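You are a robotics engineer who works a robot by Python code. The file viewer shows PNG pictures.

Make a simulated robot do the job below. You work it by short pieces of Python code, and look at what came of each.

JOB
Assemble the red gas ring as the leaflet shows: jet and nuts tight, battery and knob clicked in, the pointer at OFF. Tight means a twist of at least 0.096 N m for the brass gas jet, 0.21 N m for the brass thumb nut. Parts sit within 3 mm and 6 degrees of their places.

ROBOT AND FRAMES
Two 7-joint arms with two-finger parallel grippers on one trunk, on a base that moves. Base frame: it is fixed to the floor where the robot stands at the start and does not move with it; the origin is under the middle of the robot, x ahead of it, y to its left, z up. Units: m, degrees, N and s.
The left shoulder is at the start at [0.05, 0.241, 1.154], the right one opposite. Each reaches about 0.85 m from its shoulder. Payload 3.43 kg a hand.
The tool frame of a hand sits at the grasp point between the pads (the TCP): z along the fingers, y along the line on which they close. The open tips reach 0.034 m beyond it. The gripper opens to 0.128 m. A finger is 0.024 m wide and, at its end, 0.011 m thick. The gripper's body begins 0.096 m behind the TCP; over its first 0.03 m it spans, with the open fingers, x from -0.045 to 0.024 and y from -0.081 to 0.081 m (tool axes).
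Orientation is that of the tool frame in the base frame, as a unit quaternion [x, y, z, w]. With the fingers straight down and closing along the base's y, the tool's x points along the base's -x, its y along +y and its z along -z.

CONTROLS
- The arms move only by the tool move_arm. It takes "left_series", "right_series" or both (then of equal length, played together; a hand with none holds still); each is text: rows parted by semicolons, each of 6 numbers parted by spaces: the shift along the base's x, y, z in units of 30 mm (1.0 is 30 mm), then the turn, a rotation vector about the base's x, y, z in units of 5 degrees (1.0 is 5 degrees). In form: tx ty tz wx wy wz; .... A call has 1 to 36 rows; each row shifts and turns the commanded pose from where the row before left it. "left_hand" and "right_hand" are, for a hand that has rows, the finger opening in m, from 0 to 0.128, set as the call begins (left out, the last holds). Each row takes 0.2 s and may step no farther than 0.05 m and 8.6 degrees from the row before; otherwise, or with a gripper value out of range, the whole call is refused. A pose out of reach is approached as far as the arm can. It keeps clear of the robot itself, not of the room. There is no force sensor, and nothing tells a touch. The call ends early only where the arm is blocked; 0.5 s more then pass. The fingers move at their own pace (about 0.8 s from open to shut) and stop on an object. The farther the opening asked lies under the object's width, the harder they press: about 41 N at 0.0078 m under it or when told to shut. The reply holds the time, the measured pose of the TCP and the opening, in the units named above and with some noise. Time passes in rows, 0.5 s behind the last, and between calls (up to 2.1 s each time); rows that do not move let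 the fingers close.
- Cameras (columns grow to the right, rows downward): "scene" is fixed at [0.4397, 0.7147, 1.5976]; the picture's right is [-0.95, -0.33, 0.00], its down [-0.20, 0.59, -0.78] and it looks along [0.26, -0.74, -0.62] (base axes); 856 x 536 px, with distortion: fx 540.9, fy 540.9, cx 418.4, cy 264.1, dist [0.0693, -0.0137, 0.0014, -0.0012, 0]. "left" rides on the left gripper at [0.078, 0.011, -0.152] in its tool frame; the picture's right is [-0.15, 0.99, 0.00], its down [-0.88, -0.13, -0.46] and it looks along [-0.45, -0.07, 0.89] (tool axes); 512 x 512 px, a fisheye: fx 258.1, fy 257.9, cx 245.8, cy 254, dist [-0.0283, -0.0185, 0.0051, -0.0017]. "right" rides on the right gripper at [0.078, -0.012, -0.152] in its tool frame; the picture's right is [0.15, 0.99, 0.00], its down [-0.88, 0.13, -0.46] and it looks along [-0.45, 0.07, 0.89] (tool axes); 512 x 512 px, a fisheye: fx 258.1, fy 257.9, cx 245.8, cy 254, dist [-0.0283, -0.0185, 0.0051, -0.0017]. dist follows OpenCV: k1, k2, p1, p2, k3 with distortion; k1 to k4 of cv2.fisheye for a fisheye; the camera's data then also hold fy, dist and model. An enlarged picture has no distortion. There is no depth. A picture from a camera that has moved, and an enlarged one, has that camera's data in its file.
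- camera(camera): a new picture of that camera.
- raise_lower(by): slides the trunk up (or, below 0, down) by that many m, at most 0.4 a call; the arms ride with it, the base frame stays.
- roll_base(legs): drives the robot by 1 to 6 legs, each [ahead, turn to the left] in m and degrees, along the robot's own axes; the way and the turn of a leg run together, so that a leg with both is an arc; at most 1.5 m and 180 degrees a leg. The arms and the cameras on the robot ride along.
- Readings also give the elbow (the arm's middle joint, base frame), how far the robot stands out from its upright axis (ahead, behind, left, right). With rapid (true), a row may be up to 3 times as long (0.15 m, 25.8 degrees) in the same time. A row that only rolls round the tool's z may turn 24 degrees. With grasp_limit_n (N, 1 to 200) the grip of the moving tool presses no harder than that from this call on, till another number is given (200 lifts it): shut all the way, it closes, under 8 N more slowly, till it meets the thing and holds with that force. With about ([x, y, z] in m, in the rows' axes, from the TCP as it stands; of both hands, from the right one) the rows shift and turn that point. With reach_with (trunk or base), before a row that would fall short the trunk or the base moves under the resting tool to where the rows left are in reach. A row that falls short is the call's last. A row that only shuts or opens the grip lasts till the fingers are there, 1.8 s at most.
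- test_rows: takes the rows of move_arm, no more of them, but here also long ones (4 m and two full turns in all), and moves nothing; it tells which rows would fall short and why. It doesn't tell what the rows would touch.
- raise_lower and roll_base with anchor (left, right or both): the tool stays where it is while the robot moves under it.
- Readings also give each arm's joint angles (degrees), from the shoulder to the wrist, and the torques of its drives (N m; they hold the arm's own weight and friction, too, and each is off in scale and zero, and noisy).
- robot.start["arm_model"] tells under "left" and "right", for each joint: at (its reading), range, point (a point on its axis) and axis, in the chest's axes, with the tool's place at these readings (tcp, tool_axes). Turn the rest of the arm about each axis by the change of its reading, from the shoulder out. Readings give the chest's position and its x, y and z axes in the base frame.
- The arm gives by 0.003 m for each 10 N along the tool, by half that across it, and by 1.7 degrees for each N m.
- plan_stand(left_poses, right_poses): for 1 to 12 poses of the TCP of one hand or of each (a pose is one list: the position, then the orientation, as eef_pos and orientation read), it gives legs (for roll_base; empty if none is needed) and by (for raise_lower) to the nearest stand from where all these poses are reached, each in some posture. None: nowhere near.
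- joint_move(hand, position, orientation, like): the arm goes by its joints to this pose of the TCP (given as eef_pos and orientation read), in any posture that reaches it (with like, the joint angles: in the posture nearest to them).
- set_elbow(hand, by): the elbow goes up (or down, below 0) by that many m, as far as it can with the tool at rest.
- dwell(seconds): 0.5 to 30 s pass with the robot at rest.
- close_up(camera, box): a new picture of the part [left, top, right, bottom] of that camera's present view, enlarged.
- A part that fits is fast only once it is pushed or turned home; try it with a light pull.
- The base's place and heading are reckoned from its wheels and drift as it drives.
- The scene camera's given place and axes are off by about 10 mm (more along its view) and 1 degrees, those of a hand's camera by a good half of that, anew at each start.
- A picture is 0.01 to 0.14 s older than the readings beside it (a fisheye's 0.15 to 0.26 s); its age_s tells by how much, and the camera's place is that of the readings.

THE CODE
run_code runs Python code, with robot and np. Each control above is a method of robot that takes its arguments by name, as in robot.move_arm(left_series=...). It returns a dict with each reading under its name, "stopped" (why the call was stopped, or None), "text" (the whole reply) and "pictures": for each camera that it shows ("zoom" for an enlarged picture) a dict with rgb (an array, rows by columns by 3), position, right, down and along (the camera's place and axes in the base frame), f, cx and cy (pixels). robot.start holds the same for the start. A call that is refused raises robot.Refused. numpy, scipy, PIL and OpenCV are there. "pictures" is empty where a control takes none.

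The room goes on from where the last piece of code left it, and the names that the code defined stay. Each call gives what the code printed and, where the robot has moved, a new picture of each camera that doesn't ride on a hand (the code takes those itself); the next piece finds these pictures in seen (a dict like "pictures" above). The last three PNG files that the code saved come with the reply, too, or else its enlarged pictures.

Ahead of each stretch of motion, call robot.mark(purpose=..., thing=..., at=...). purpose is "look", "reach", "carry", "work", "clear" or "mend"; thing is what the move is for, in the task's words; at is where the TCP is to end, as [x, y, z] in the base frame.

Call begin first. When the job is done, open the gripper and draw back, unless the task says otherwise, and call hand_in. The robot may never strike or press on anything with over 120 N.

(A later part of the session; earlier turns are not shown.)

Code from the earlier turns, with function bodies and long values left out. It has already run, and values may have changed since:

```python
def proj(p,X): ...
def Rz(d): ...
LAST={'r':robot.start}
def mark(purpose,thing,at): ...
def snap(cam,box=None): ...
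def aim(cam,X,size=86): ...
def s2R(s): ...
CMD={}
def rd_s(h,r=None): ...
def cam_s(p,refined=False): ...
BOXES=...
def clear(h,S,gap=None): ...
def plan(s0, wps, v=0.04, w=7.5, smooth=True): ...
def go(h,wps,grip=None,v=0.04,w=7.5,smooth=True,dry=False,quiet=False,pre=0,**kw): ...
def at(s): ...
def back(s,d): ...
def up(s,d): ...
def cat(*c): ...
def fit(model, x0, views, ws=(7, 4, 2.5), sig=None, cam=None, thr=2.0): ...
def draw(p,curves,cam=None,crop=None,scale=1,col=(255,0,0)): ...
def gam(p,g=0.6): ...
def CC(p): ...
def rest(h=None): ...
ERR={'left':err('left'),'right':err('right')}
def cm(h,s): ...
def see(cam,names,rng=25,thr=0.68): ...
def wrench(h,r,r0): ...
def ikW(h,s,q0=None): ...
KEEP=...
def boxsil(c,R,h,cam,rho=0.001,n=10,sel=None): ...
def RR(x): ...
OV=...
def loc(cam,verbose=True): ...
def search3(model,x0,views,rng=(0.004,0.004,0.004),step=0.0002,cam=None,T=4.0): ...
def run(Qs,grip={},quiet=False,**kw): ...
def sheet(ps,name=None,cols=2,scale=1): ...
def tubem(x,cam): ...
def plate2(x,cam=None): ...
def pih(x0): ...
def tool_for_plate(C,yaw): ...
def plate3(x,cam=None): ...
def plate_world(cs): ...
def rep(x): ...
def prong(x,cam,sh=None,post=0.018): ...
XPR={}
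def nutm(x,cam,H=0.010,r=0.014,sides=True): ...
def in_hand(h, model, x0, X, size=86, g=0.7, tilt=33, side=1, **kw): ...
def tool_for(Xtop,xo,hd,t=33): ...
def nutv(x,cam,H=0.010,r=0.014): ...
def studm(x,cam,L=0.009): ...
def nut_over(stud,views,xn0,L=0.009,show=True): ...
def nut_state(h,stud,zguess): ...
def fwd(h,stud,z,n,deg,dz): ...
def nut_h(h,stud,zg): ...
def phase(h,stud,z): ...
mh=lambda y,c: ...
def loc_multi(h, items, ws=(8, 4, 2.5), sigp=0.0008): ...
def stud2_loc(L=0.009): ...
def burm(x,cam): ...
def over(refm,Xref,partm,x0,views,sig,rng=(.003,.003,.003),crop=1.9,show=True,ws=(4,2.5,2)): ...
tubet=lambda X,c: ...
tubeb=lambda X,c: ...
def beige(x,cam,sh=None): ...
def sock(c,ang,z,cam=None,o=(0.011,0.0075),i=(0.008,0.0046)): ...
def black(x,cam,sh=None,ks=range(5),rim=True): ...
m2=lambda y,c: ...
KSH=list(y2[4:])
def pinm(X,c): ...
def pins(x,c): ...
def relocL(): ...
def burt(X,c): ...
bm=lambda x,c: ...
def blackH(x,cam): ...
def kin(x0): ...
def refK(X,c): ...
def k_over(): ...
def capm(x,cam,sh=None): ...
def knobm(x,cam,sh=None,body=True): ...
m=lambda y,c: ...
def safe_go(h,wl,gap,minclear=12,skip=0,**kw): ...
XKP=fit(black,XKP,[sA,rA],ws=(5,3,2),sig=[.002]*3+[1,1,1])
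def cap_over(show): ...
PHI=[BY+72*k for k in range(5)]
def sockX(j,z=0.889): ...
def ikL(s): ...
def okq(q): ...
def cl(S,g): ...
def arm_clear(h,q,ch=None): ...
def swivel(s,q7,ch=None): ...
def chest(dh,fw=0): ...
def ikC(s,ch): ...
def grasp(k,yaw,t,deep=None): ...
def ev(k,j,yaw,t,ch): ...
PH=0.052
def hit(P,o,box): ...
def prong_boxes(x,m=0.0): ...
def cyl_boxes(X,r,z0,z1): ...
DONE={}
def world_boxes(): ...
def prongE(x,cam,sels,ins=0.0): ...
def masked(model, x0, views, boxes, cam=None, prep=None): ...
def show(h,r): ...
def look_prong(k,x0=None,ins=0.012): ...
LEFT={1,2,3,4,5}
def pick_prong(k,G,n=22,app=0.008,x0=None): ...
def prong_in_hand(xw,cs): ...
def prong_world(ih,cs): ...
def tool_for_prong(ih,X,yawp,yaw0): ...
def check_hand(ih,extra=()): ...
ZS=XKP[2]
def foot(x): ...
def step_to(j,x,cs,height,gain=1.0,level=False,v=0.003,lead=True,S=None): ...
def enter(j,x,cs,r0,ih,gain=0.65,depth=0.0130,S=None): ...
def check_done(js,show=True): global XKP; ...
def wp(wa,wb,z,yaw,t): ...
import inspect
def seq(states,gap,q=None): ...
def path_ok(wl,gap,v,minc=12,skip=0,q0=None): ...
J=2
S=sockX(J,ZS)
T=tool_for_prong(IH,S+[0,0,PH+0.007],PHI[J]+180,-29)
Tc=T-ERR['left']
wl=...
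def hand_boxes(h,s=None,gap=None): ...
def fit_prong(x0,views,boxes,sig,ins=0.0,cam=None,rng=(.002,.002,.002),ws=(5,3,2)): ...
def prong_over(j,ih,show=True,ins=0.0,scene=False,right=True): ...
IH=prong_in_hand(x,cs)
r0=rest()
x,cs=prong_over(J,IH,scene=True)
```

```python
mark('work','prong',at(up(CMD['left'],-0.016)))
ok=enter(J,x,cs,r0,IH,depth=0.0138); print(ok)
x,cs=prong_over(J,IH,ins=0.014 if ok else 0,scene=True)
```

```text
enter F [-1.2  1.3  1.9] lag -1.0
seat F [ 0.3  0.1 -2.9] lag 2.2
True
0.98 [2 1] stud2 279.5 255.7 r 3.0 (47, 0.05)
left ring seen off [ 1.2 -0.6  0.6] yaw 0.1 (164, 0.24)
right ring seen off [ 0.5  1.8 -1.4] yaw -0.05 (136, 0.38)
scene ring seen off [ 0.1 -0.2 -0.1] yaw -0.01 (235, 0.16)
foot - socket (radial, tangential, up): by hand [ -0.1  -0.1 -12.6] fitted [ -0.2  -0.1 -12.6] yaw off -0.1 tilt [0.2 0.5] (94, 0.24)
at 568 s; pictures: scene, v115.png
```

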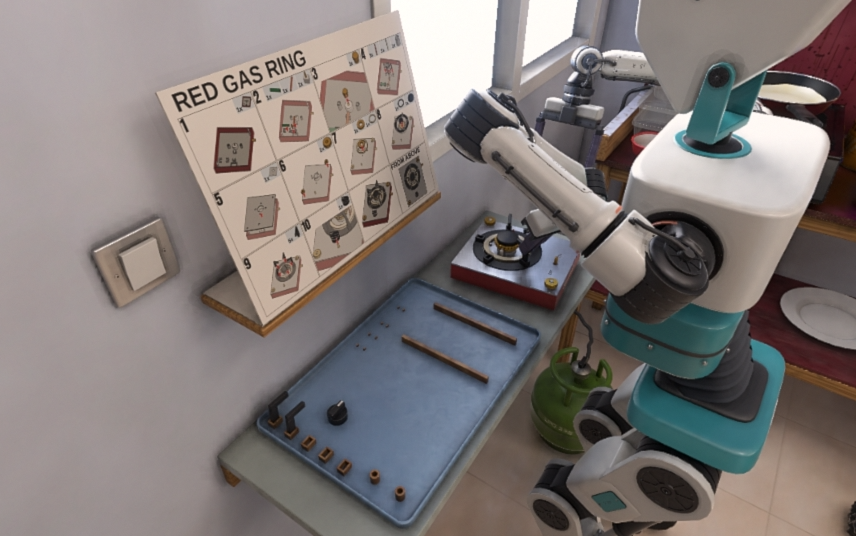

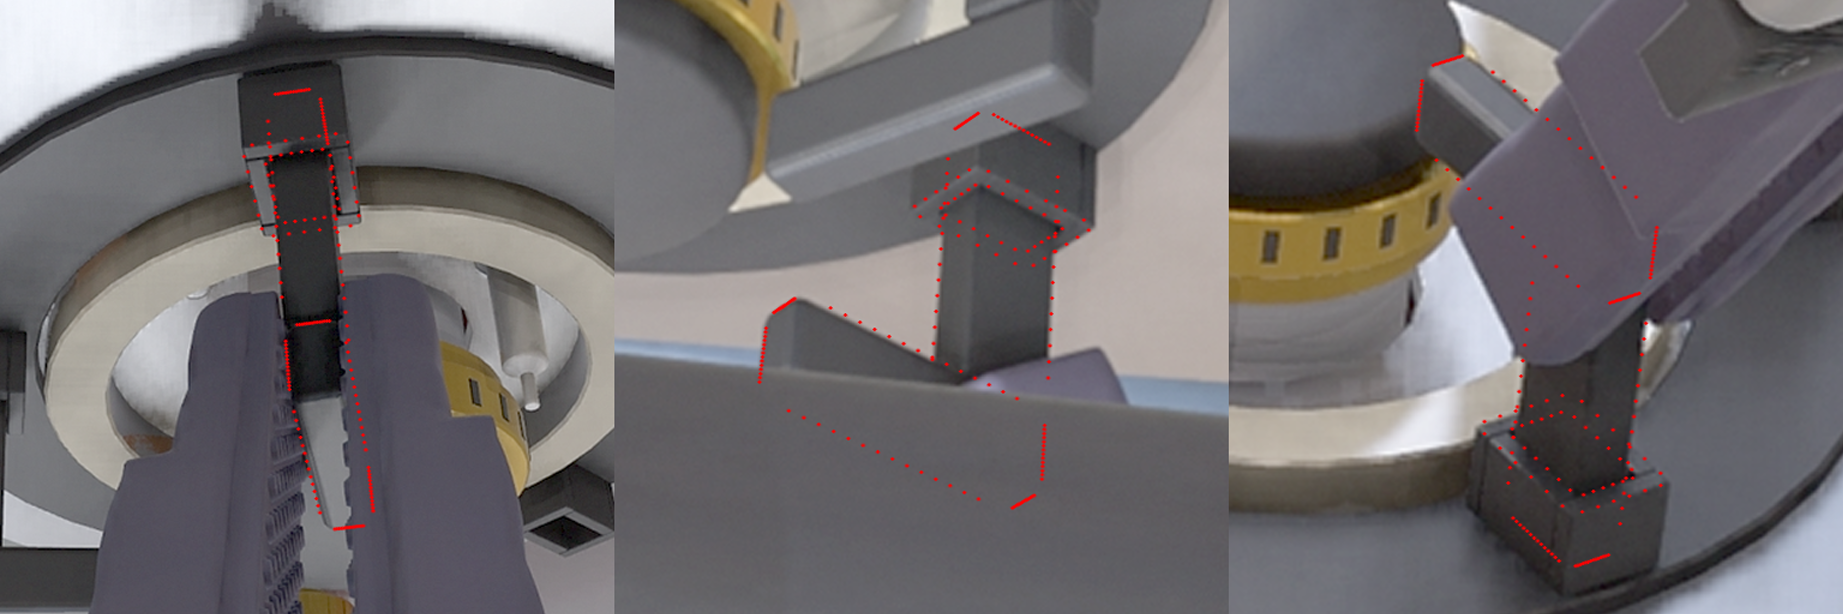

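```python
DONE[J]=x.copy()
print(BOXES)
def ikbest(s,seeds):
    out=[]
    for q in seeds:
        for _ in range(3): q,e,E=ikW('left',s,q)
        out.append((q,e,E,arm_clear('left',q)[0]))
    return out
seedT=[np.array([93.9,64.6,-118.9,60,-42.2,89.6,j7]) for j7 in(-150,)]
seedR=[np.array([98.2,12.0,-118.0,107.2,-148.7,26.9,-104.9]),np.array([117.2,-0.3,-114.2,125.4,-117.3,61.1,-70.2]),np.array([70,10,-70,107.2,-100,50,-104.9])]
for k,j in((2,0),(1,1),(1,0),(2,1)):
  for yaw,t in((90,52),(90,58),(0,29),(0,39)):
    if k==1 and yaw==90: continue
    G=grasp(k,yaw,t); ih=prong_in_hand(np.r_[XPR[k][:3],-90,0,0],G); T=tool_for_prong(ih,sockX(j,ZS)+[0,0,PH-0.013],PHI[j]+180,yaw-60)
    gap=0.022 if yaw==90 else 0.05
    print('prong',k,'sock',j,'grip',yaw,t,'pick',clear('left',np.array([G,up(G,.014)]),gap),ikbest(G,seedT))
    print('     place',T.round(3),clear('left',np.array([T,up(T,.03)]),gap)); 
    for o in ikbest(T,seedR): print('        ',o)
```

```text
{'wall': ([0.832, -2, 0], [2, 2, 3]), 'shelf': ([0.701, 0.06, 1.082], [0.84, 0.497, 1.1]), 'leaf1': ([0.705, 0.06, 1.1], [0.84, 0.497, 1.17]), 'leaf2': ([0.722, 0.06, 1.17], [0.84, 0.497, 1.26]), 'leaf3': ([0.745, 0.06, 1.26], [0.84, 0.497, 1.42]), 'sill': ([0.802, -1.2, 1.055], [0.9, 0.0, 1.1]), 'table': ([0.455, -0.4, 0.75], [0.84, 0.55, 0.7795])}
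prong 2 sock 0 grip 90 52 pick {'wall': 10, 'shelf': 22, 'leaf1': 40} [(array([  90,   45, -120,   83, -124,   97,  -43]), np.float64(0.0), array([0.54, 0.38, 1.15]), {'shelf': 0, 'leaf1': 17})]
     place [ 0.732 -0.174  0.883  6.661 51.649  6.032] {}
         (array([  96,  -17, -114,   92, -130,   92,  -54]), np.float64(0.0), array([0.59, 0.06, 1.18]), {})
         (array([  99,  -18, -116,   92, -127,   90,  -53]), np.float64(0.0), array([0.59, 0.06, 1.19]), {})
         (array([  97,  -17, -114,   92, -129,   92,  -54]), np.float64(0.0), array([0.59, 0.06, 1.18]), {})
prong 2 sock 0 grip 90 58 pick {'wall': 10} [(array([  89,   41, -124,   81, -126,   99,  -40]), np.float64(0.0), array([0.55, 0.36, 1.14]), {'shelf': 11, 'leaf1': 27})]
     place [ 0.732 -0.174  0.883  6.661 57.608  6.728] {}
         (array([  95,  -20, -117,   93, -134,   96,  -50]), np.float64(0.0), array([0.58, 0.05, 1.17]), {})
         (array([  97,  -20, -119,   93, -132,   94,  -49]), np.float64(0.0), array([0.58, 0.05, 1.18]), {})
         (array([  95,  -20, -118,   93, -134,   95,  -50]), np.float64(0.0), array([0.58, 0.05, 1.17]), {})
prong 2 sock 0 grip 0 29 pick {'shelf': 18, 'leaf1': 26} [(array([  84,   87, -100,   99, -102,   47, -161]), np.float64(0.0), array([0.35, 0.49, 1.15]), {'shelf': 36})]
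     place [  0.722  -0.181   0.884 -83.339   3.364 -28.804] {'sill': 21}
         (array([ 127,  -10, -147,   88, -164,  -25,  -71]), np.float64(0.0486), array([0.55, 0.11, 1.32]), {})
         (array([  85,   15,  -90,   88,  -90,   60, -172]), np.float64(0.0951), array([0.61, 0.23, 1.13]), {'shelf': 3, 'leaf1': -1, 'leaf2': 33})
         (array([  85,   15,  -90,   88,  -90,   60, -172]), np.float64(0.0951), array([0.61, 0.23, 1.13]), {'shelf': 3, 'leaf1': -1, 'leaf2': 33})
prong 2 sock 0 grip 0 39 pick {} [(array([  77,   93,  -99,  105, -113,   32, -153]), np.float64(0.0), array([0.32, 0.49, 1.15]), {})]
     place [  0.722  -0.18    0.885 -83.339   4.524 -38.737] {'shelf': 21, 'leaf1': 21, 'leaf2': 37, 'sill': 24}
         (array([ 123,   -2, -147,   93, -149,  -19,  -94]), np.float64(0.0157), array([0.57, 0.15, 1.31]), {'shelf': 29, 'leaf1': 15, 'leaf2': 30})
         (array([ 123,   -2, -147,   93, -149,  -19,  -94]), np.float64(0.0157), array([0.57, 0.15, 1.31]), {'shelf': 29, 'leaf1': 15, 'leaf2': 30})
         (array([  81,   22,  -89,   93,  -90,   49, -172]), np.float64(0.1115), array([0.6 , 0.27, 1.11]), {'shelf': -12, 'leaf1': -8})
prong 1 sock 1 grip 0 29 pick {'wall': 19, 'shelf': -20, 'leaf1': -12} [(array([  85,   80, -100,   91, -100,   47, -162]), np.float64(0.0), array([0.38, 0.48, 1.15]), {'shelf': -2, 'leaf1': 12})]
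     place [  0.682  -0.128   0.884 -11.339  28.434  -5.702] {}
         (array([ 102,    5, -107,  111, -114,   75,  -78]), np.float64(0.0), array([0.61, 0.18, 1.22]), {})
         (array([ 105,    4, -110,  111, -112,   72,  -76]), np.float64(0.0), array([0.6 , 0.17, 1.23]), {})
         (array([  98,    6, -104,  111, -116,   79,  -79]), np.float64(0.0), array([0.61, 0.18, 1.19]), {'leaf1': 35})
prong 1 sock 1 grip 0 39 pick {'wall': 21, 'shelf': 24, 'leaf1': 36} [(array([  81,   86, -101,   98, -111,   33, -154]), np.float64(0.0), array([0.35, 0.49, 1.14]), {})]
     place [  0.681  -0.127   0.885 -11.339  38.239  -7.668] {}
         (array([ 101,    3, -110,  117, -127,   80,  -66]), np.float64(0.0), array([0.61, 0.17, 1.21]), {})
         (array([ 106,    1, -114,  117, -125,   76,  -63]), np.float64(0.0), array([0.6 , 0.16, 1.23]), {})
         (array([  99,    4, -109,  117, -128,   82,  -68]), np.float64(0.0), array([0.61, 0.17, 1.2 ]), {'leaf1': 37})
prong 1 sock 0 grip 0 29 pick {'wall': 19, 'shelf': -20, 'leaf1': -12} [(array([  85,   80, -100,   91, -100,   47, -162]), np.float64(0.0), array([0.38, 0.48, 1.15]), {'shelf': -2, 'leaf1': 12})]
     place [  0.722  -0.181   0.884 -83.339   3.364 -28.804] {'sill': 21}
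         (array([ 127,  -10, -147,   88, -164,  -25,  -71]), np.float64(0.0486), array([0.55, 0.11, 1.32]), {})
         (array([  85,   15,  -90,   88,  -90,   60, -172]), np.float64(0.0951), array([0.61, 0.23, 1.13]), {'shelf': 3, 'leaf1': -1, 'leaf2': 33})
         (array([  85,   15,  -90,   88,  -90,   60, -172]), np.float64(0.0951), array([0.61, 0.23, 1.13]), {'shelf': 3, 'leaf1': -1, 'leaf2': 33})
prong 1 sock 0 grip 0 39 pick {'wall': 21, 'shelf': 24, 'leaf1': 36} [(array([  81,   86, -101,   98, -111,   33, -154]), np.float64(0.0), array([0.35, 0.49, 1.14]), {})]
     place [  0.722  -0.18    0.885 -83.339   4.524 -38.737] {'shelf': 21, 'leaf1': 21, 'leaf2': 37, 'sill': 24}
         (array([ 123,   -2, -147,   93, -149,  -19,  -94]), np.float64(0.0157), array([0.57, 0.15, 1.31]), {'shelf': 29, 'leaf1': 15, 'leaf2': 30})
         (array([ 123,   -2, -147,   93, -149,  -19,  -94]), np.float64(0.0157), array([0.57, 0.15, 1.31]), {'shelf': 29, 'leaf1': 15, 'leaf2': 30})
         (array([  81,   22,  -89,   93,  -90,   49, -172]), np.float64(0.1115), array([0.6 , 0.27, 1.11]), {'shelf': -12, 'leaf1': -8})
prong 2 sock 1 grip 90 52 pick {'wall': 10, 'shelf': 22, 'leaf1': 40} [(array([  90,   45, -120,   83, -124,   97,  -43]), np.float64(0.0), array([0.54, 0.38, 1.15]), {'shelf': 0, 'leaf1': 17})]
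     place [ 0.678 -0.116  0.883 78.661 10.224 50.985] {}
         (array([  84,  -23, -113,   33, -102,  115,  -32]), np.float64(0.2171), array([0.57, 0.03, 1.12]), {'sill': 23})
         (array([  84,  -23, -114,   33, -102,  115,  -32]), np.float64(0.2171), array([0.57, 0.03, 1.12]), {'sill': 24})
         (array([  84,  -23, -113,   33, -102,  115,  -32]), np.float64(0.2171), array([0.57, 0.03, 1.12]), {'sill': 23})
prong 2 sock 1 grip 90 58 pick {'wall': 10} [(array([  89,   41, -124,   81, -126,   99,  -40]), np.float64(0.0), array([0.55, 0.36, 1.14]), {'shelf': 11, 'leaf1': 27})]
     place [ 0.678 -0.116  0.883 78.661 11.404 56.868] {}
         (array([  80,  -23, -118,   28, -106,  115,  -34]), np.float64(0.2629), array([0.57, 0.03, 1.1 ]), {'wall': 39, 'sill': 33})
         (array([  80,  -23, -118,   28, -105,  115,  -34]), np.float64(0.2629), array([0.57, 0.03, 1.1 ]), {'wall': 39, 'sill': 33})
         (array([  80,  -23, -118,   28, -106,  115,  -34]), np.float64(0.2629), array([0.57, 0.03, 1.1 ]), {'wall': 39, 'sill': 33})
prong 2 sock 1 grip 0 29 pick {'shelf': 18, 'leaf1': 26} [(array([  84,   87, -100,   99, -102,   47, -161]), np.float64(0.0), array([0.35, 0.49, 1.15]), {'shelf': 36})]
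     place [  0.682  -0.128   0.884 -11.339  28.434  -5.702] {}
         (array([ 102,    5, -107,  111, -114,   75,  -78]), np.float64(0.0), array([0.61, 0.18, 1.22]), {})
         (array([ 105,    4, -110,  111, -112,   72,  -76]), np.float64(0.0), array([0.6 , 0.17, 1.23]), {})
         (array([  98,    6, -104,  111, -116,   79,  -79]), np.float64(0.0), array([0.61, 0.18, 1.19]), {'leaf1': 35})
prong 2 sock 1 grip 0 39 pick {} [(array([  77,   93,  -99,  105, -113,   32, -153]), np.float64(0.0), array([0.32, 0.49, 1.15]), {})]
     place [  0.681  -0.127   0.885 -11.339  38.239  -7.668] {}
         (array([ 101,    3, -110,  117, -127,   80,  -66]), np.float64(0.0), array([0.61, 0.17, 1.21]), {})
         (array([ 106,    1, -114,  117, -125,   76,  -63]), np.float64(0.0), array([0.6 , 0.16, 1.23]), {})
         (array([  99,    4, -109,  117, -128,   82,  -68]), np.float64(0.0), array([0.61, 0.17, 1.2 ]), {'leaf1': 37})
at 568 s; pictures: none, as the robot has not moved
```

```python
print(XPR[2],XPR[1])
G=grasp(2,0,34); c=CMD['left']; ERRn=np.array([0.0003,0.0003,0.0008,0,0,0]); pre=back(G-ERRn,0.026)
wl=[(up(c,0.03),0.015),[0.63,-0.07,0.92,-22,28,-11],[0.685,0.08,0.90,-12,30,-5],[0.71,0.25,0.885,-4,32,0],[0.715,0.40,0.878,0,34,0],(back(G-ERRn,0.045),0.03),(pre,0.018)]
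if path_ok(wl,0.056,0.042,skip=3):
    mark('clear','prong',at(up(c,0.03)))
    run({'left':np.array([c,up(c,0.0015),up(c,0.0015),up(c,0.0015)])},{'left':0.022},quiet=True)
    Q=plan(CMD['left'],wl,0.042,7.5)
    run({'left':Q[:5]},{'left':None},quiet=True)
    mark('reach','prong',at(G))
    r=run({'left':Q[4:]},{'left':0.056},quiet=True); r=rest()
    print(CMD['left'],r['left_joint angles'],arm_clear('left',np.array(r['left_joint angles'])))
    check_done([2,3,4])
    cs,ims=look_prong(2); sheet(ims,cols=2,scale=1.5)
```

```text
[  0.7563   0.4501   0.8366 -89.0109   0.858   -0.6912] [  0.7964   0.4473   0.8368 -89.1931   3.7491  -0.7065]
rows 20 hand {} arm 40 J2 min 1 J4 max 138 J6 41 75 J7 -158 -71 every row is in reach
[ 0.7469  0.4365  0.8525  0.     34.      0.    ] [106.3, 94.7, -119.1, 106.6, -106.6, 45.7, -159.5] ({}, array([0.309 , 0.4921, 1.1404]))
0.98 [2 2] stud2 280.3 256.2 r 2.97 (45, 0.07)
ring [ -1.1  -0.4 850.2] yaw -0.0 (339, 0.25)
prong 2 top from its place (rad,tan,up) [-0.4  1.1 -0.5] lean (rad,tan) [ 0.9 -1.6] yaw -0.9 (126, 0.32)
prong 3 top from its place (rad,tan,up) [ 0.6  0.  -0.3] lean (rad,tan) [1.  0.1] yaw -0.7 (160, 0.3)
prong 4 top from its place (rad,tan,up) [-2.5 -1.7  0.4] lean (rad,tan) [-2.2 -0.6] yaw -0.5 (179, 0.32)
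scene: moved [-0.  -1.6 -0.   0.1  0.1 -0.1] (17, 0.18)
hand: seen off [-1.7 -2.5  0.8 -0.1  2.3 -0. ] (75, 0.41)
true-cmd [ 2.5  3.1 -0.3 -0.  -0.  -0. ]
at 574 s; pictures: scene, v116.png, v117.png
```

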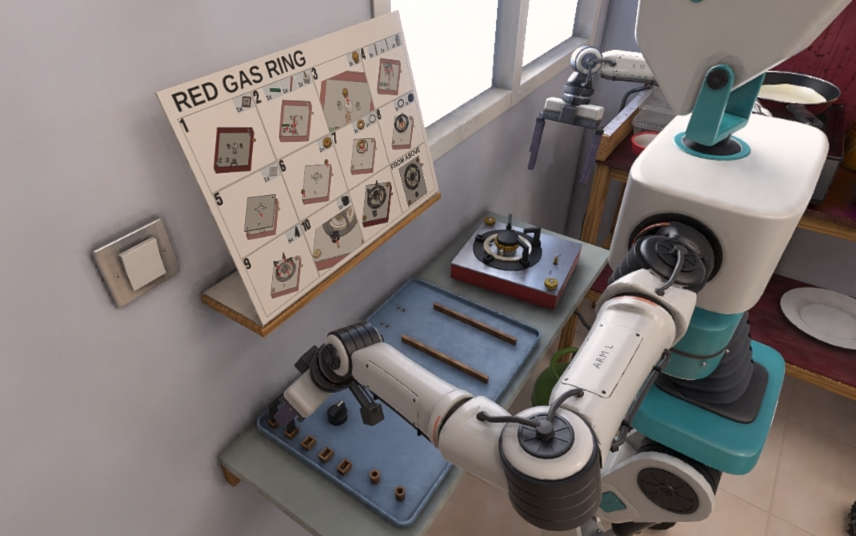

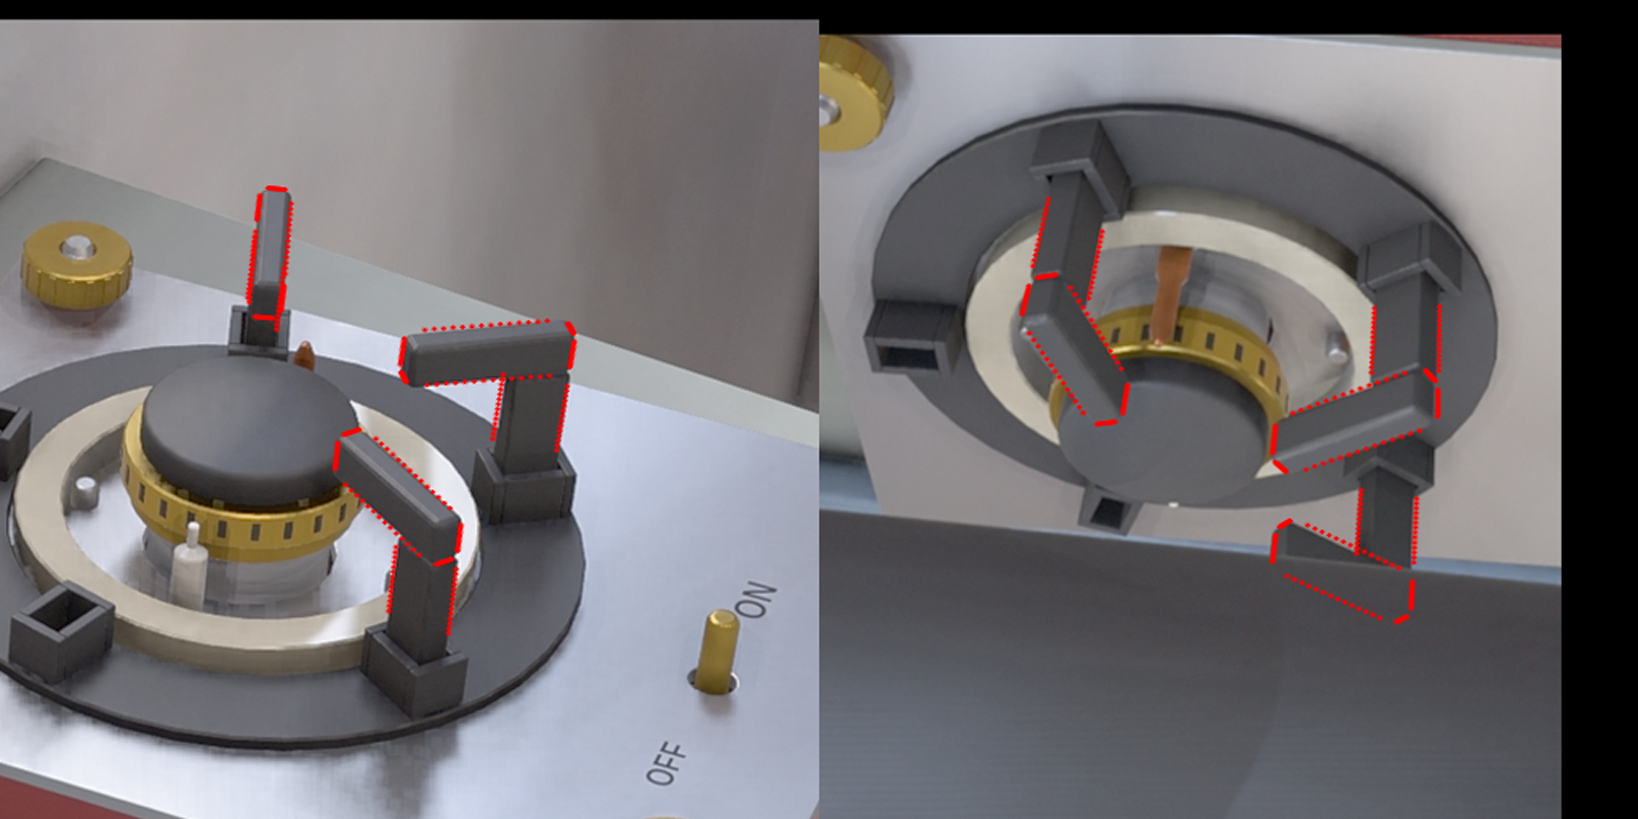

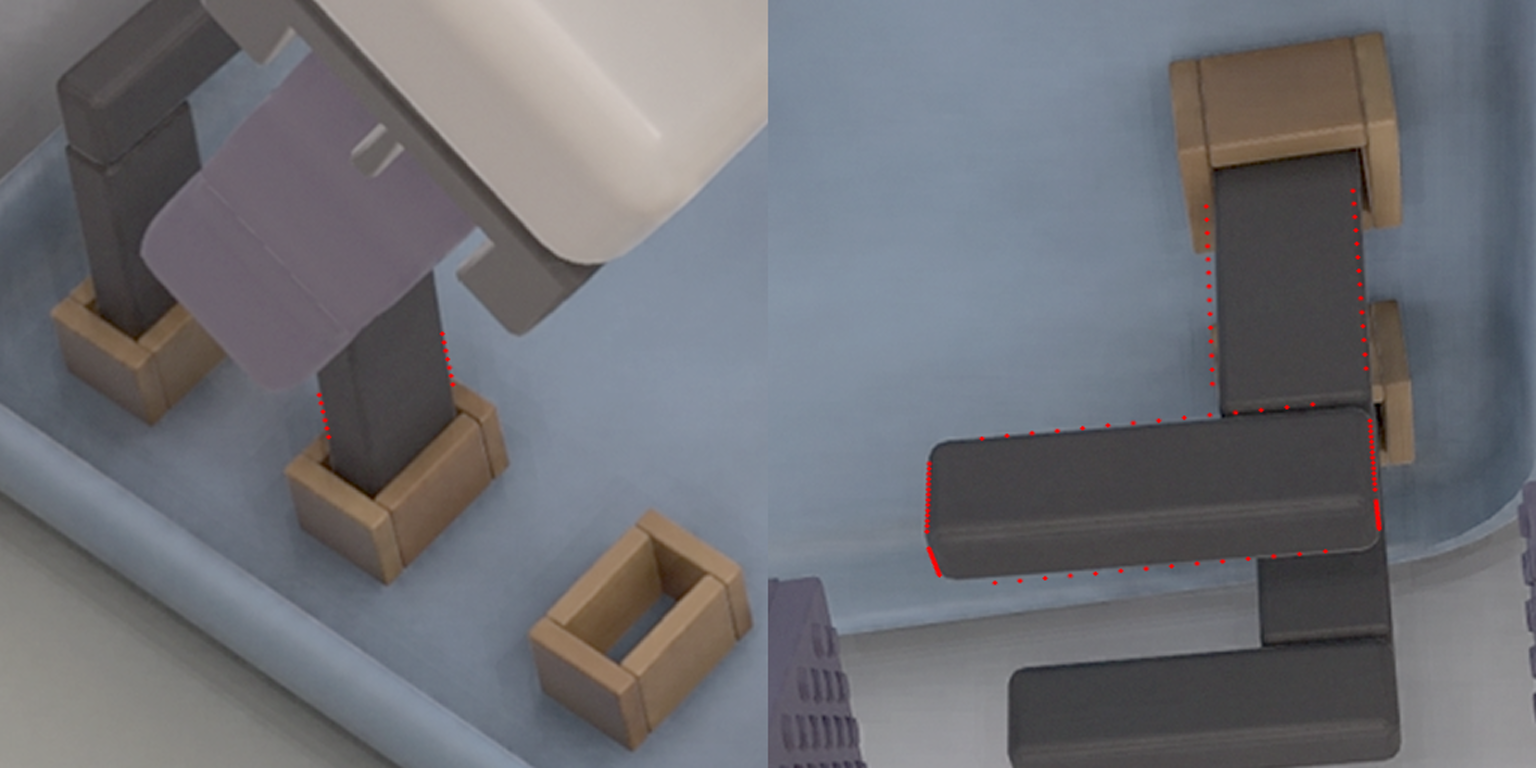

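```python
X2up=np.array([0.7563,0.4503,0.8366,-90,0,-0.6])
XPR[2]=np.array([0.7563,0.4476,0.8368,-89.2,3.8,-0.7])
cs,ims=look_prong(2); sheet(ims,cols=2,scale=1.5)
```

```text
scene: moved [-0.  -0.1 -0.   0.2 -0.6  0.2] (14, 0.24)
hand: seen off [-4.1  0.4  2.4 -1.3 -0.  -0. ] (81, 0.2)
true-cmd [ 4.9  0.2 -1.9  1.2 -0.  -0. ]
at 574 s; pictures: v118.png
```

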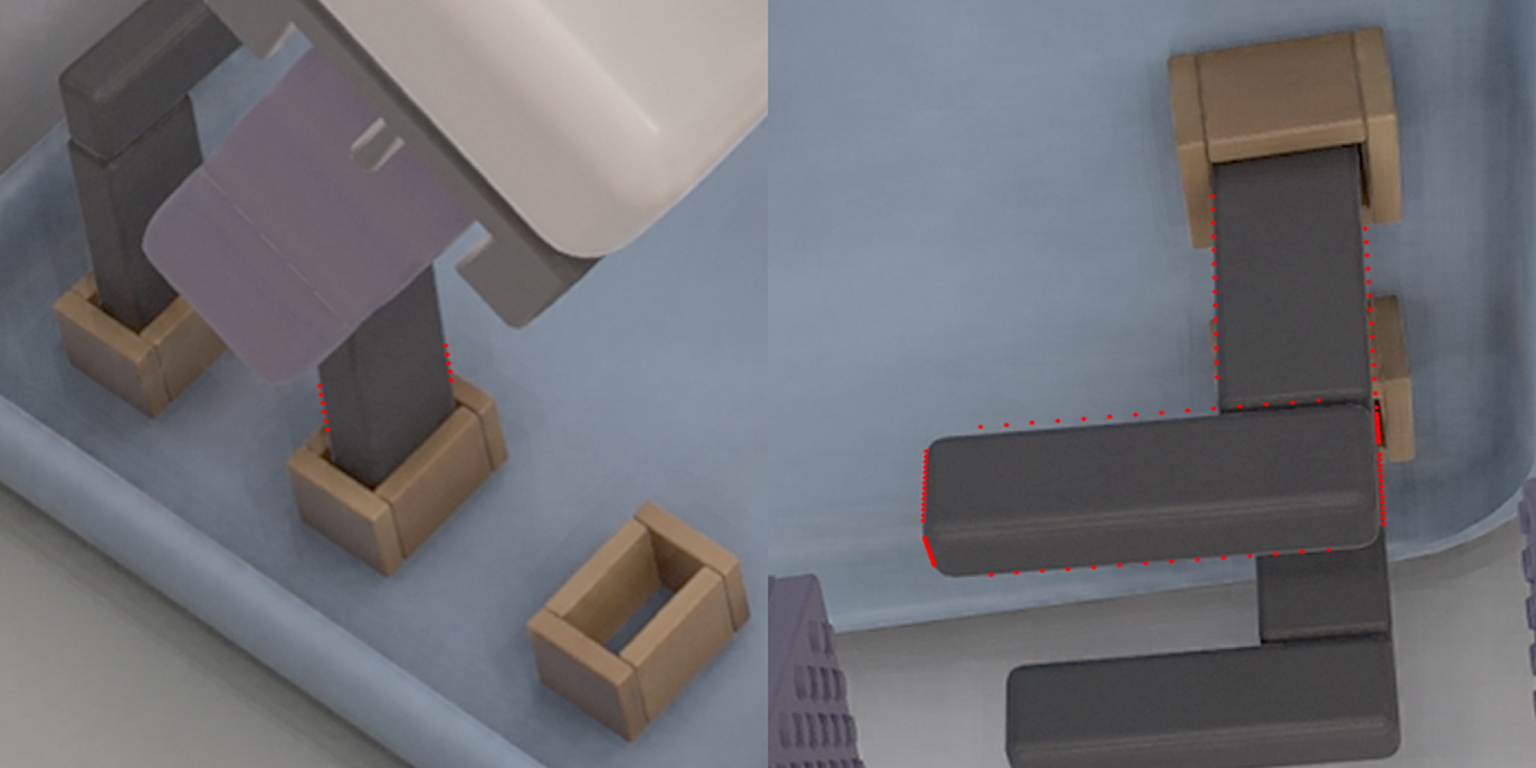

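```python
XPR[2][:]=[0.7563,0.4476,0.8368,-89.2,3.8,-0.7]
ERR['left']=np.array([0.0018,0.0005,0.0003,0,0,0])
G=np.r_[G[0],0.4499-0.01325,G[2:]]; sg=cm('left',G); print(G,sg)
go('left',[back(sg,0.008),(sg,0.005)],v=0.011,quiet=True); r0=rest()
relocL(); x0=XPR[2]
a=gam(aim('left',x0[:3]+[0,-0.01,-0.012],110),.55)
xl,i2=fit_prong(x0,[a],hand_boxes('left')+prong_boxes(XPR[1],0.0005),[.002,.002,.0002,.5,.2,.2],0.012,rng=(.003,.003,.0002)); print('hand: seen off',np.round((xl-x0)*[1000,1000,1000,1,1,1],1),fit.info)
cs=cam_s(a,True); cs[:3]-=xl[:3]-x0[:3]; print('true-G',np.round((cs-G)*[1000,1000,1000,1,1,1],1)); sheet(i2,cols=1,scale=1.5)
```

```text
[ 0.7618  0.4367  0.8318  0.     34.      0.    ] [ 0.76    0.4362  0.8315  0.     34.      0.    ]
hand: seen off [-3.5 -0.3  0.8 -1.2  0.1 -0. ] (84, 0.24)
true-G [ 0.8 -0.4 -0.6 -0.1 -0.1  0. ]
at 575 s; pictures: scene, v119.png
```

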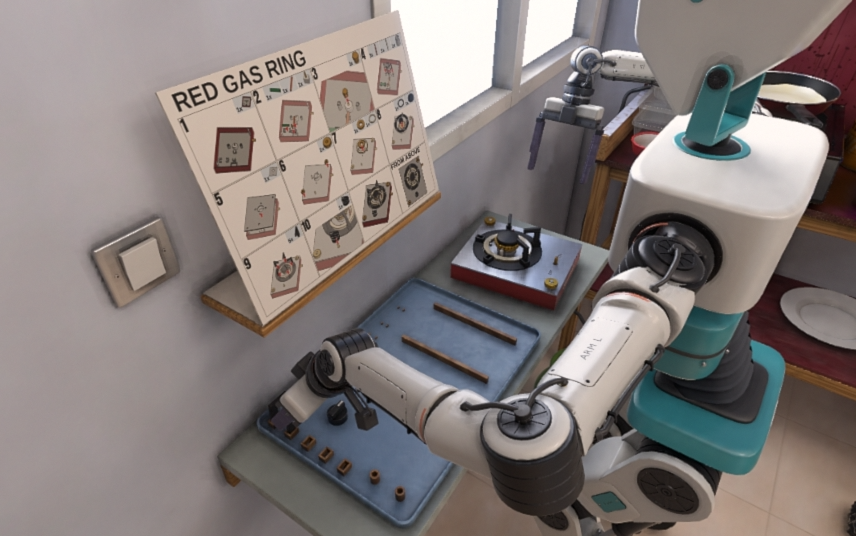

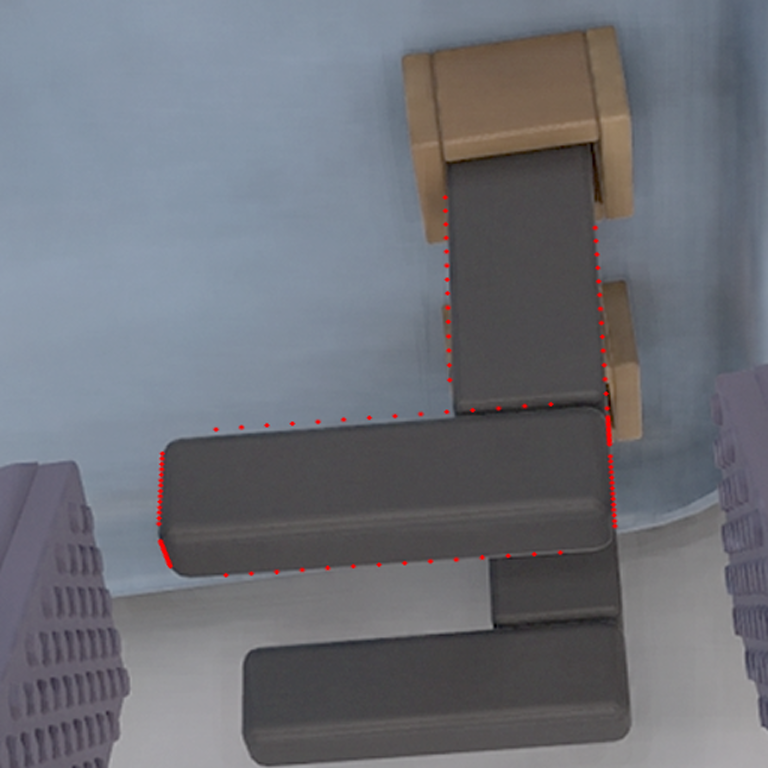

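```python
c=CMD['left']; s=c+np.r_[0,0.0003,0,0,0,0]
r0=run({'left':np.array([c,s,s,s,s,s])},{'left':0.0},quiet=True,grasp_limit_n=24); gap=r0['left_finger_gap']; print(gap)
cs[1]+=0.0003
IH=prong_in_hand(np.r_[X2up[0]+0.0008,0.4499,X2up[2:]],cs); LEFT.discard(2)
if 0.036<gap<0.043:
    mark('carry','prong',at(up(CMD['left'],0.02)))
    c=CMD['left']; r=go('left',[(up(c,0.0135),0.005),(up(c,0.019)+np.r_[-0.004,0,0,0,0,0],0.007)],quiet=True); r=rest(); print(wrench('left',r,r0),r['left_finger_gap'])
    x,cs,ims=check_hand(IH,['scene']); sheet(ims,cols=2,scale=1.5)
```

```text
0.0402
[-0.1  0.5  0.7] 0.0402
in hand moved [ 3.2  0.  -2.   0.1  1.   1.6] (80, 0.18) pose [-89.8   0.8   0.8]
at 579 s; pictures: scene, v120.png
```

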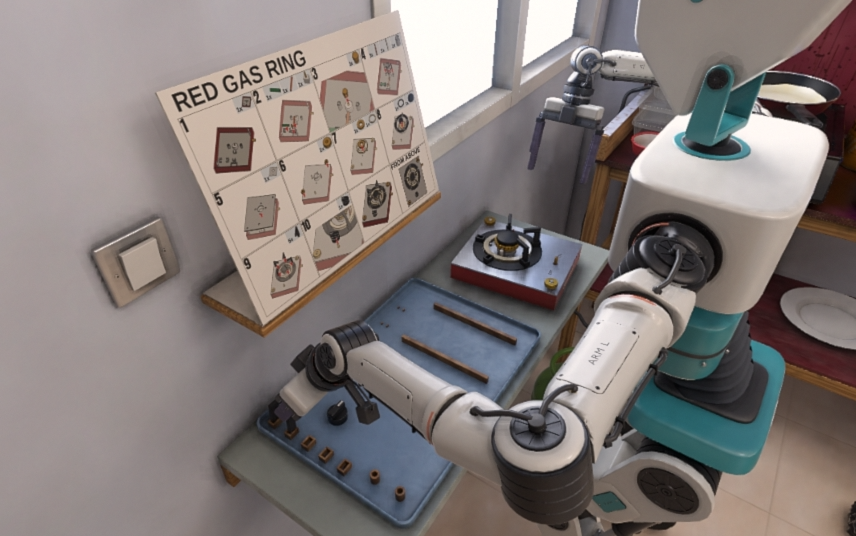

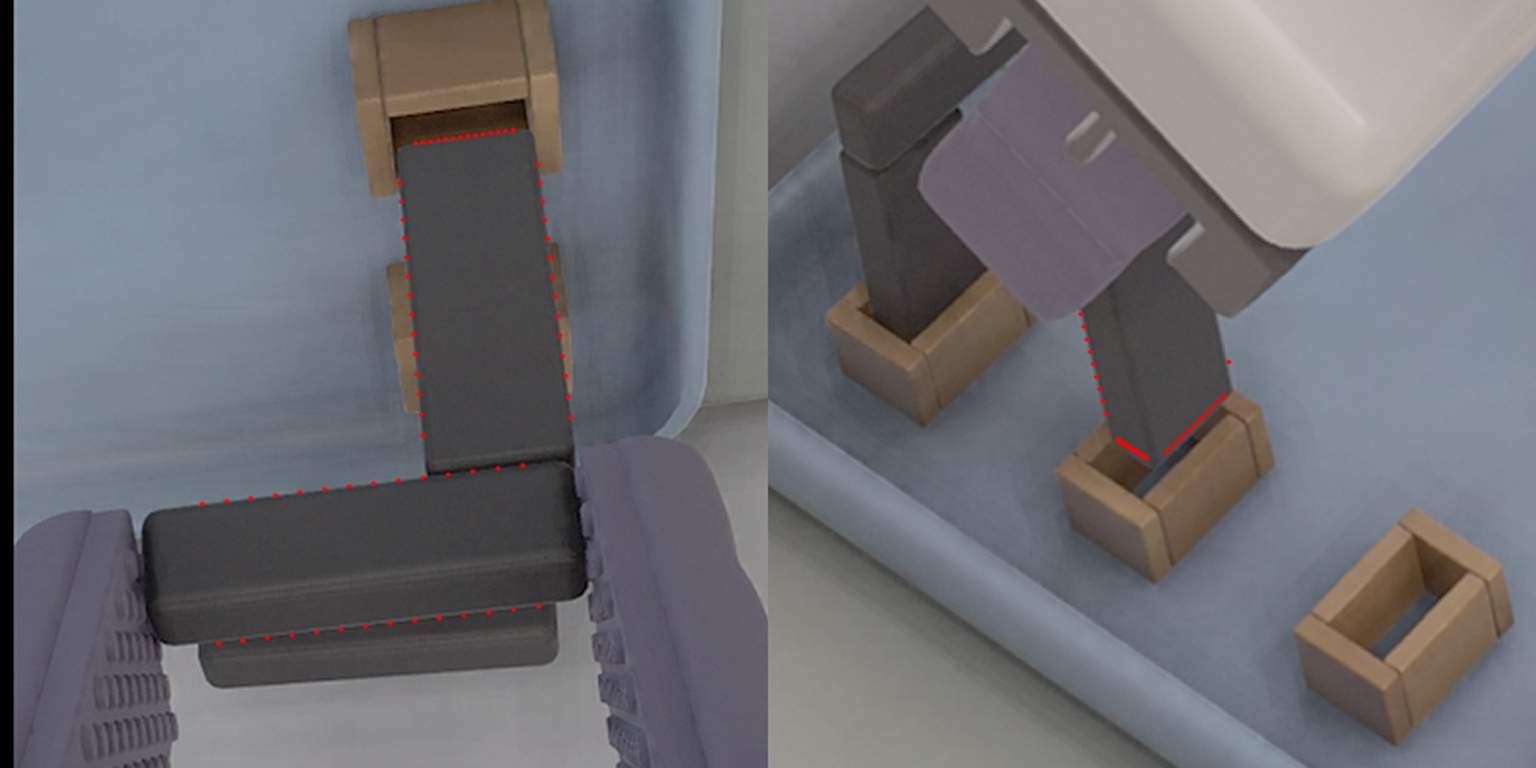

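```python
IH=prong_in_hand(x,cs); print(foot(x)); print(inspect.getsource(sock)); print(type(KEEP['h5']), [ (p['cam'],p['rgb'].shape) for p in KEEP['h5']])
H5=np.array([0.6365,0.451,0.795])
a=gam(aim('scene',H5+[0.02,0,0],70),.6)
vs=list(KEEP['h5'])+[a]
sheet([draw(p,sock(H5,90,H5[2],o=(0.0105,0.0075),i=(0.0078,0.0048)),crop=220) for p in vs],cols=len(vs),scale=1.2)
```

```text
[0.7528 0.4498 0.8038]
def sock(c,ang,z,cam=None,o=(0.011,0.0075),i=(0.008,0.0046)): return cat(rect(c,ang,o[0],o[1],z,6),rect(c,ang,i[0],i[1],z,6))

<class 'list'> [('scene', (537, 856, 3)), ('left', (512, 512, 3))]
at 579 s; pictures: v121.png
```

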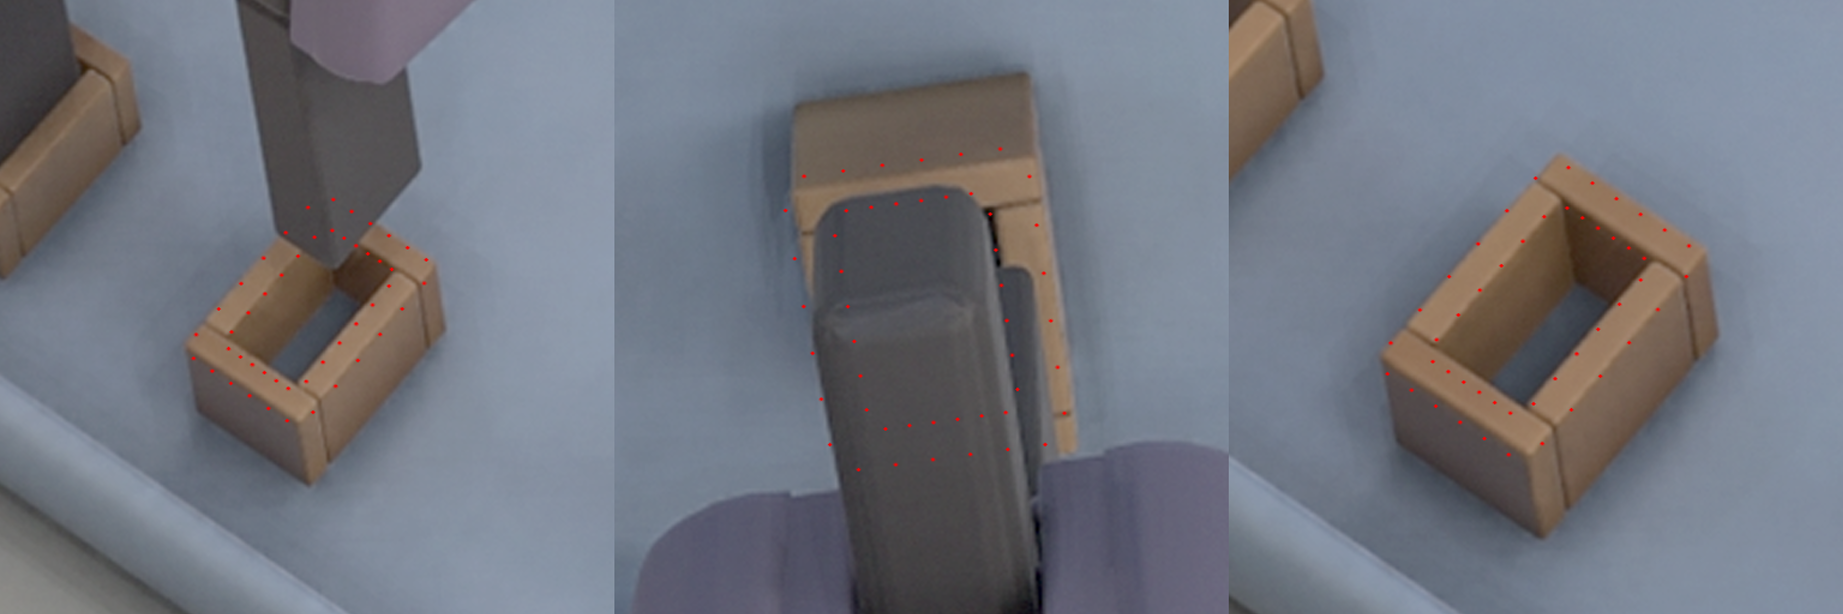

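```python
HO=(0.0105,0.0074); HI=(0.0076,0.0046)
def holder(y,c,ex=None,h=None):
    h=y[4] if h is None else h
    top=sock(y[:3],y[3],y[2],o=HO,i=HI); R=Rz(y[3]); cc=np.array(y[:3])-[0,0,h/2]; hh=[HO[0],HO[1],h/2]
    if ex is None: return top
    return cat(top,boxsil(cc,R,hh,c,rho=0.0004,n=6,sel=ex))
def hsel(y,c):
    o=Rz(y[3]).T@(c['position']-(np.array(y[:3])-[0,0,0.005])); h=[HO[0],HO[1],0.005]; S=[]
    for k in range(3):
        u,v=[m for m in range(3) if m!=k]
        for si in(-1,1):
            for sj in(-1,1):
                if (si*o[u]>h[u])!=(sj*o[v]>h[v]) and (k==2 or sj<0): S.append((k,si,sj))
    return S
HX={}
for k,a0 in((5,0.6365),(4,0.6765),(3,0.7163)):
    y0=np.r_[a0,0.4513,0.7957,90,0.0107]
    m,c2=masked(holder,y0,[a],[],prep=hsel)
    y=fit(m,y0,[a],ws=(6,4,2.5),cam=c2,sig=[.002,.002,.0002,1,.001]); print(k,y,fit.info); HX[k]=y
sheet([draw(a,holder(HX[k],CC(a),hsel(HX[k],CC(a))),crop=200) for k in(5,4)],cols=2,scale=1.5)
```

```text
5 [ 0.6363  0.4506  0.7957 90.0203  0.0119] (67, 0.14)
4 [ 0.6764  0.4504  0.7957 89.8946  0.0119] (69, 0.2)
3 [ 0.7166  0.4503  0.7957 89.9128  0.0118] (63, 0.15)
at 579 s; pictures: v122.png
```

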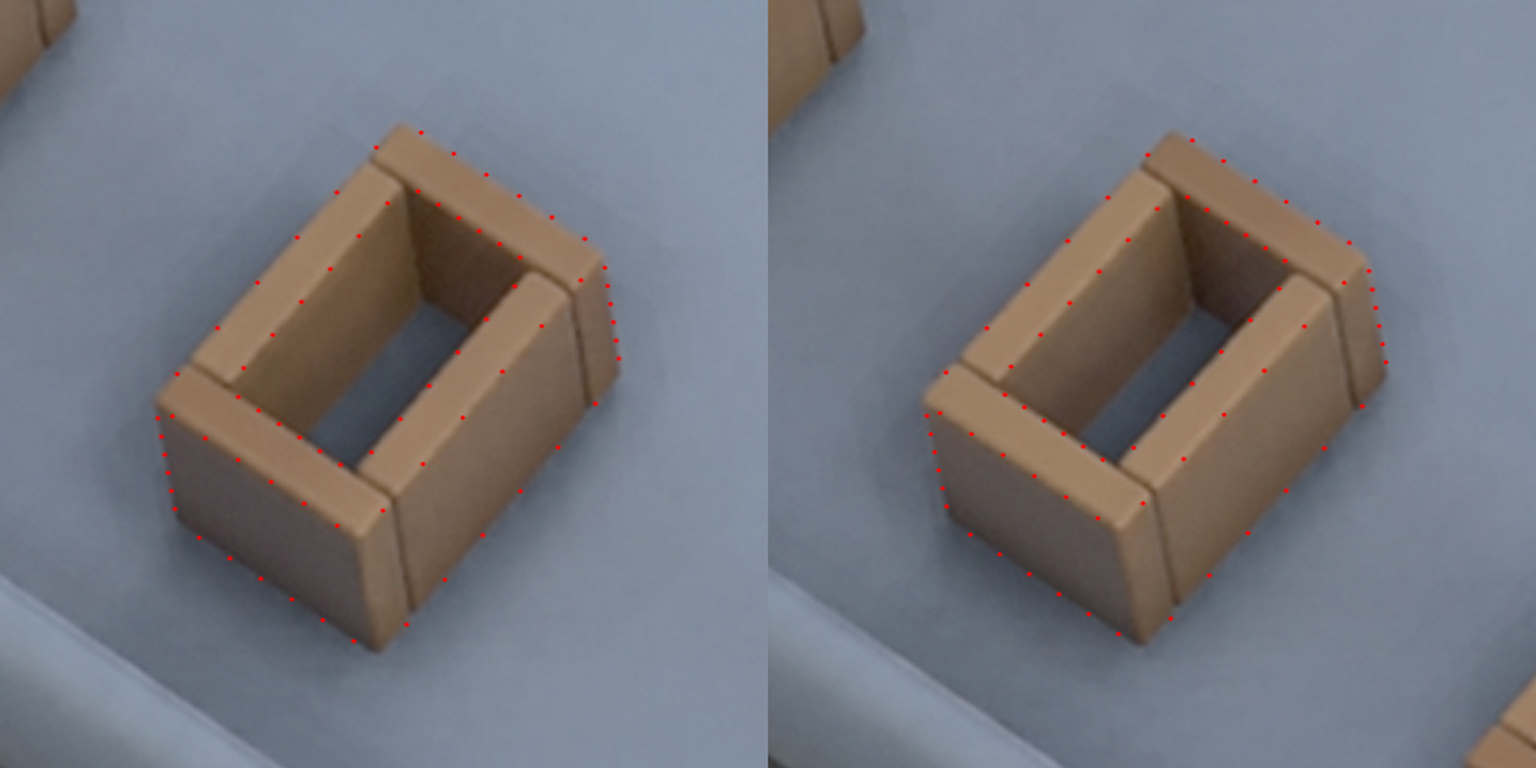

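```python
for k in HX:
    y0=np.r_[HX[k][0],HX[k][1]+0.0002,0.7968,90,0.012]
    m,c2=masked(holder,y0,[a],[],prep=hsel)
    HX[k]=fit(m,y0,[a],ws=(6,4,2.5),cam=c2,sig=[.002,.002,.00005,1,.0001]); print(k,HX[k],fit.info)
def holder_over(k,ih,ins=0.0,show=True):
    relocL(); S=HX[k][:3].copy(); p0=snap('left'); cs=cam_s(p0,True); x0=prong_world(ih,cs); vs=[]
    for cam,sm in(('left',130),('scene',80)):
        A=gam(aim(cam,S+[0.005,-0.005,0.02],sm),.55); occ=hand_boxes('left',cs)+prong_boxes(x0,0.0012)
        ks=[k] if cam=='scene' else [k,4,3]
        def hm(d,c,ex): return cat(*[holder(HX[kk]+np.r_[d[:3],0,0],c,hsel(HX[kk],c)) for kk in ks])
        m,c2=masked(hm,np.zeros(3),[A],occ)
        y=search3(m,np.zeros(3),[A],rng=(.0025,.0025,.0001),step=0.00025,cam=c2)
        y=fit(m,y,[A],ws=(4,2.5,2),cam=c2,sig=[.002,.002,.0007 if cam=='left' else .0001]); A['shift']=-y; print(cam,'holder seen off',np.round(y*1000,1),fit.info); vs.append(A)
        if cam=='left': cs[:3]+=A['shift']; x0=prong_world(ih,cs); ERR['left']=cs-CMD['left']
    def camS(p): c=CC(p); c['position']=c['position']+p['shift']; return c
    x,ims=fit_prong(x0,vs,hand_boxes('left',cs),[.0006,.0006,.0006,.5,.5,.5],ins,cam=camS,rng=(.0012,.0012,.0012))
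    bt=lambda x:np.round((foot(x)-S)*1000,1); print('foot - holder: by hand',bt(x0),'fitted',bt(x),'pose',x[3:].round(1),fit.info)
    if show: sheet([draw(p,cat(prongE(x,camS(p),prongE(x,camS(p),None)),holder(HX[k],camS(p))),cam=camS,crop=400) for p in vs],cols=2,scale=1.5)
    return x,cs
S5=HX[5][:3]; T=tool_for_prong(IH,S5+[0,0,PH+0.004],-90,0); ERR['left']=cs-CMD['left']; print(ERR['left']); ERR['left'][3:]=0; Tc=T-ERR['left']; print(Tc)
c=CMD['left']; wl=[(np.r_[c[0]-0.025,c[1],c[2]+0.004,c[3:]],0.02),np.r_[Tc[0]+0.012,Tc[1],Tc[2]+0.007,Tc[3:]],(Tc,0.008)]
if path_ok(wl,0.04,0.03):
    mark('carry','prong',at(Tc)); r=go('left',wl,v=0.03,quiet=True); r0=rest(); print(r0['left_joint angles'])
    x,cs=holder_over(5,IH)
```

```text
5 [ 0.6357  0.4511  0.7968 90.052   0.012 ] (63, 0.15)
4 [ 0.6758  0.4509  0.7968 89.9448  0.012 ] (65, 0.18)
3 [ 0.716   0.4507  0.7968 89.9164  0.0119] (67, 0.17)
[-0.0001 -0.0008  0.0019  0.0562  0.0565 -0.102 ]
[ 0.6382  0.4384  0.8477  0.0859 34.8572 -0.9678]
rows 8 hand {} arm 40 J2 min 94 J4 max 123 J6 20 44 J7 -160 -154 every row is in reach
[105.0, 119.0, -116.1, 122.6, -108.0, 48.5, -169.6]
left holder seen off [ 1.2 -0.6 -1.4] (55, 0.18)
scene holder seen off [ 0.1 -0.  -0.1] (26, 0.15)
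foot - holder: by hand [-2.   1.8  4.2] fitted [-2.5  1.9  4.6] pose [-89.9   0.   -0.3] (84, 0.21)
at 582 s; pictures: scene, v123.png
```

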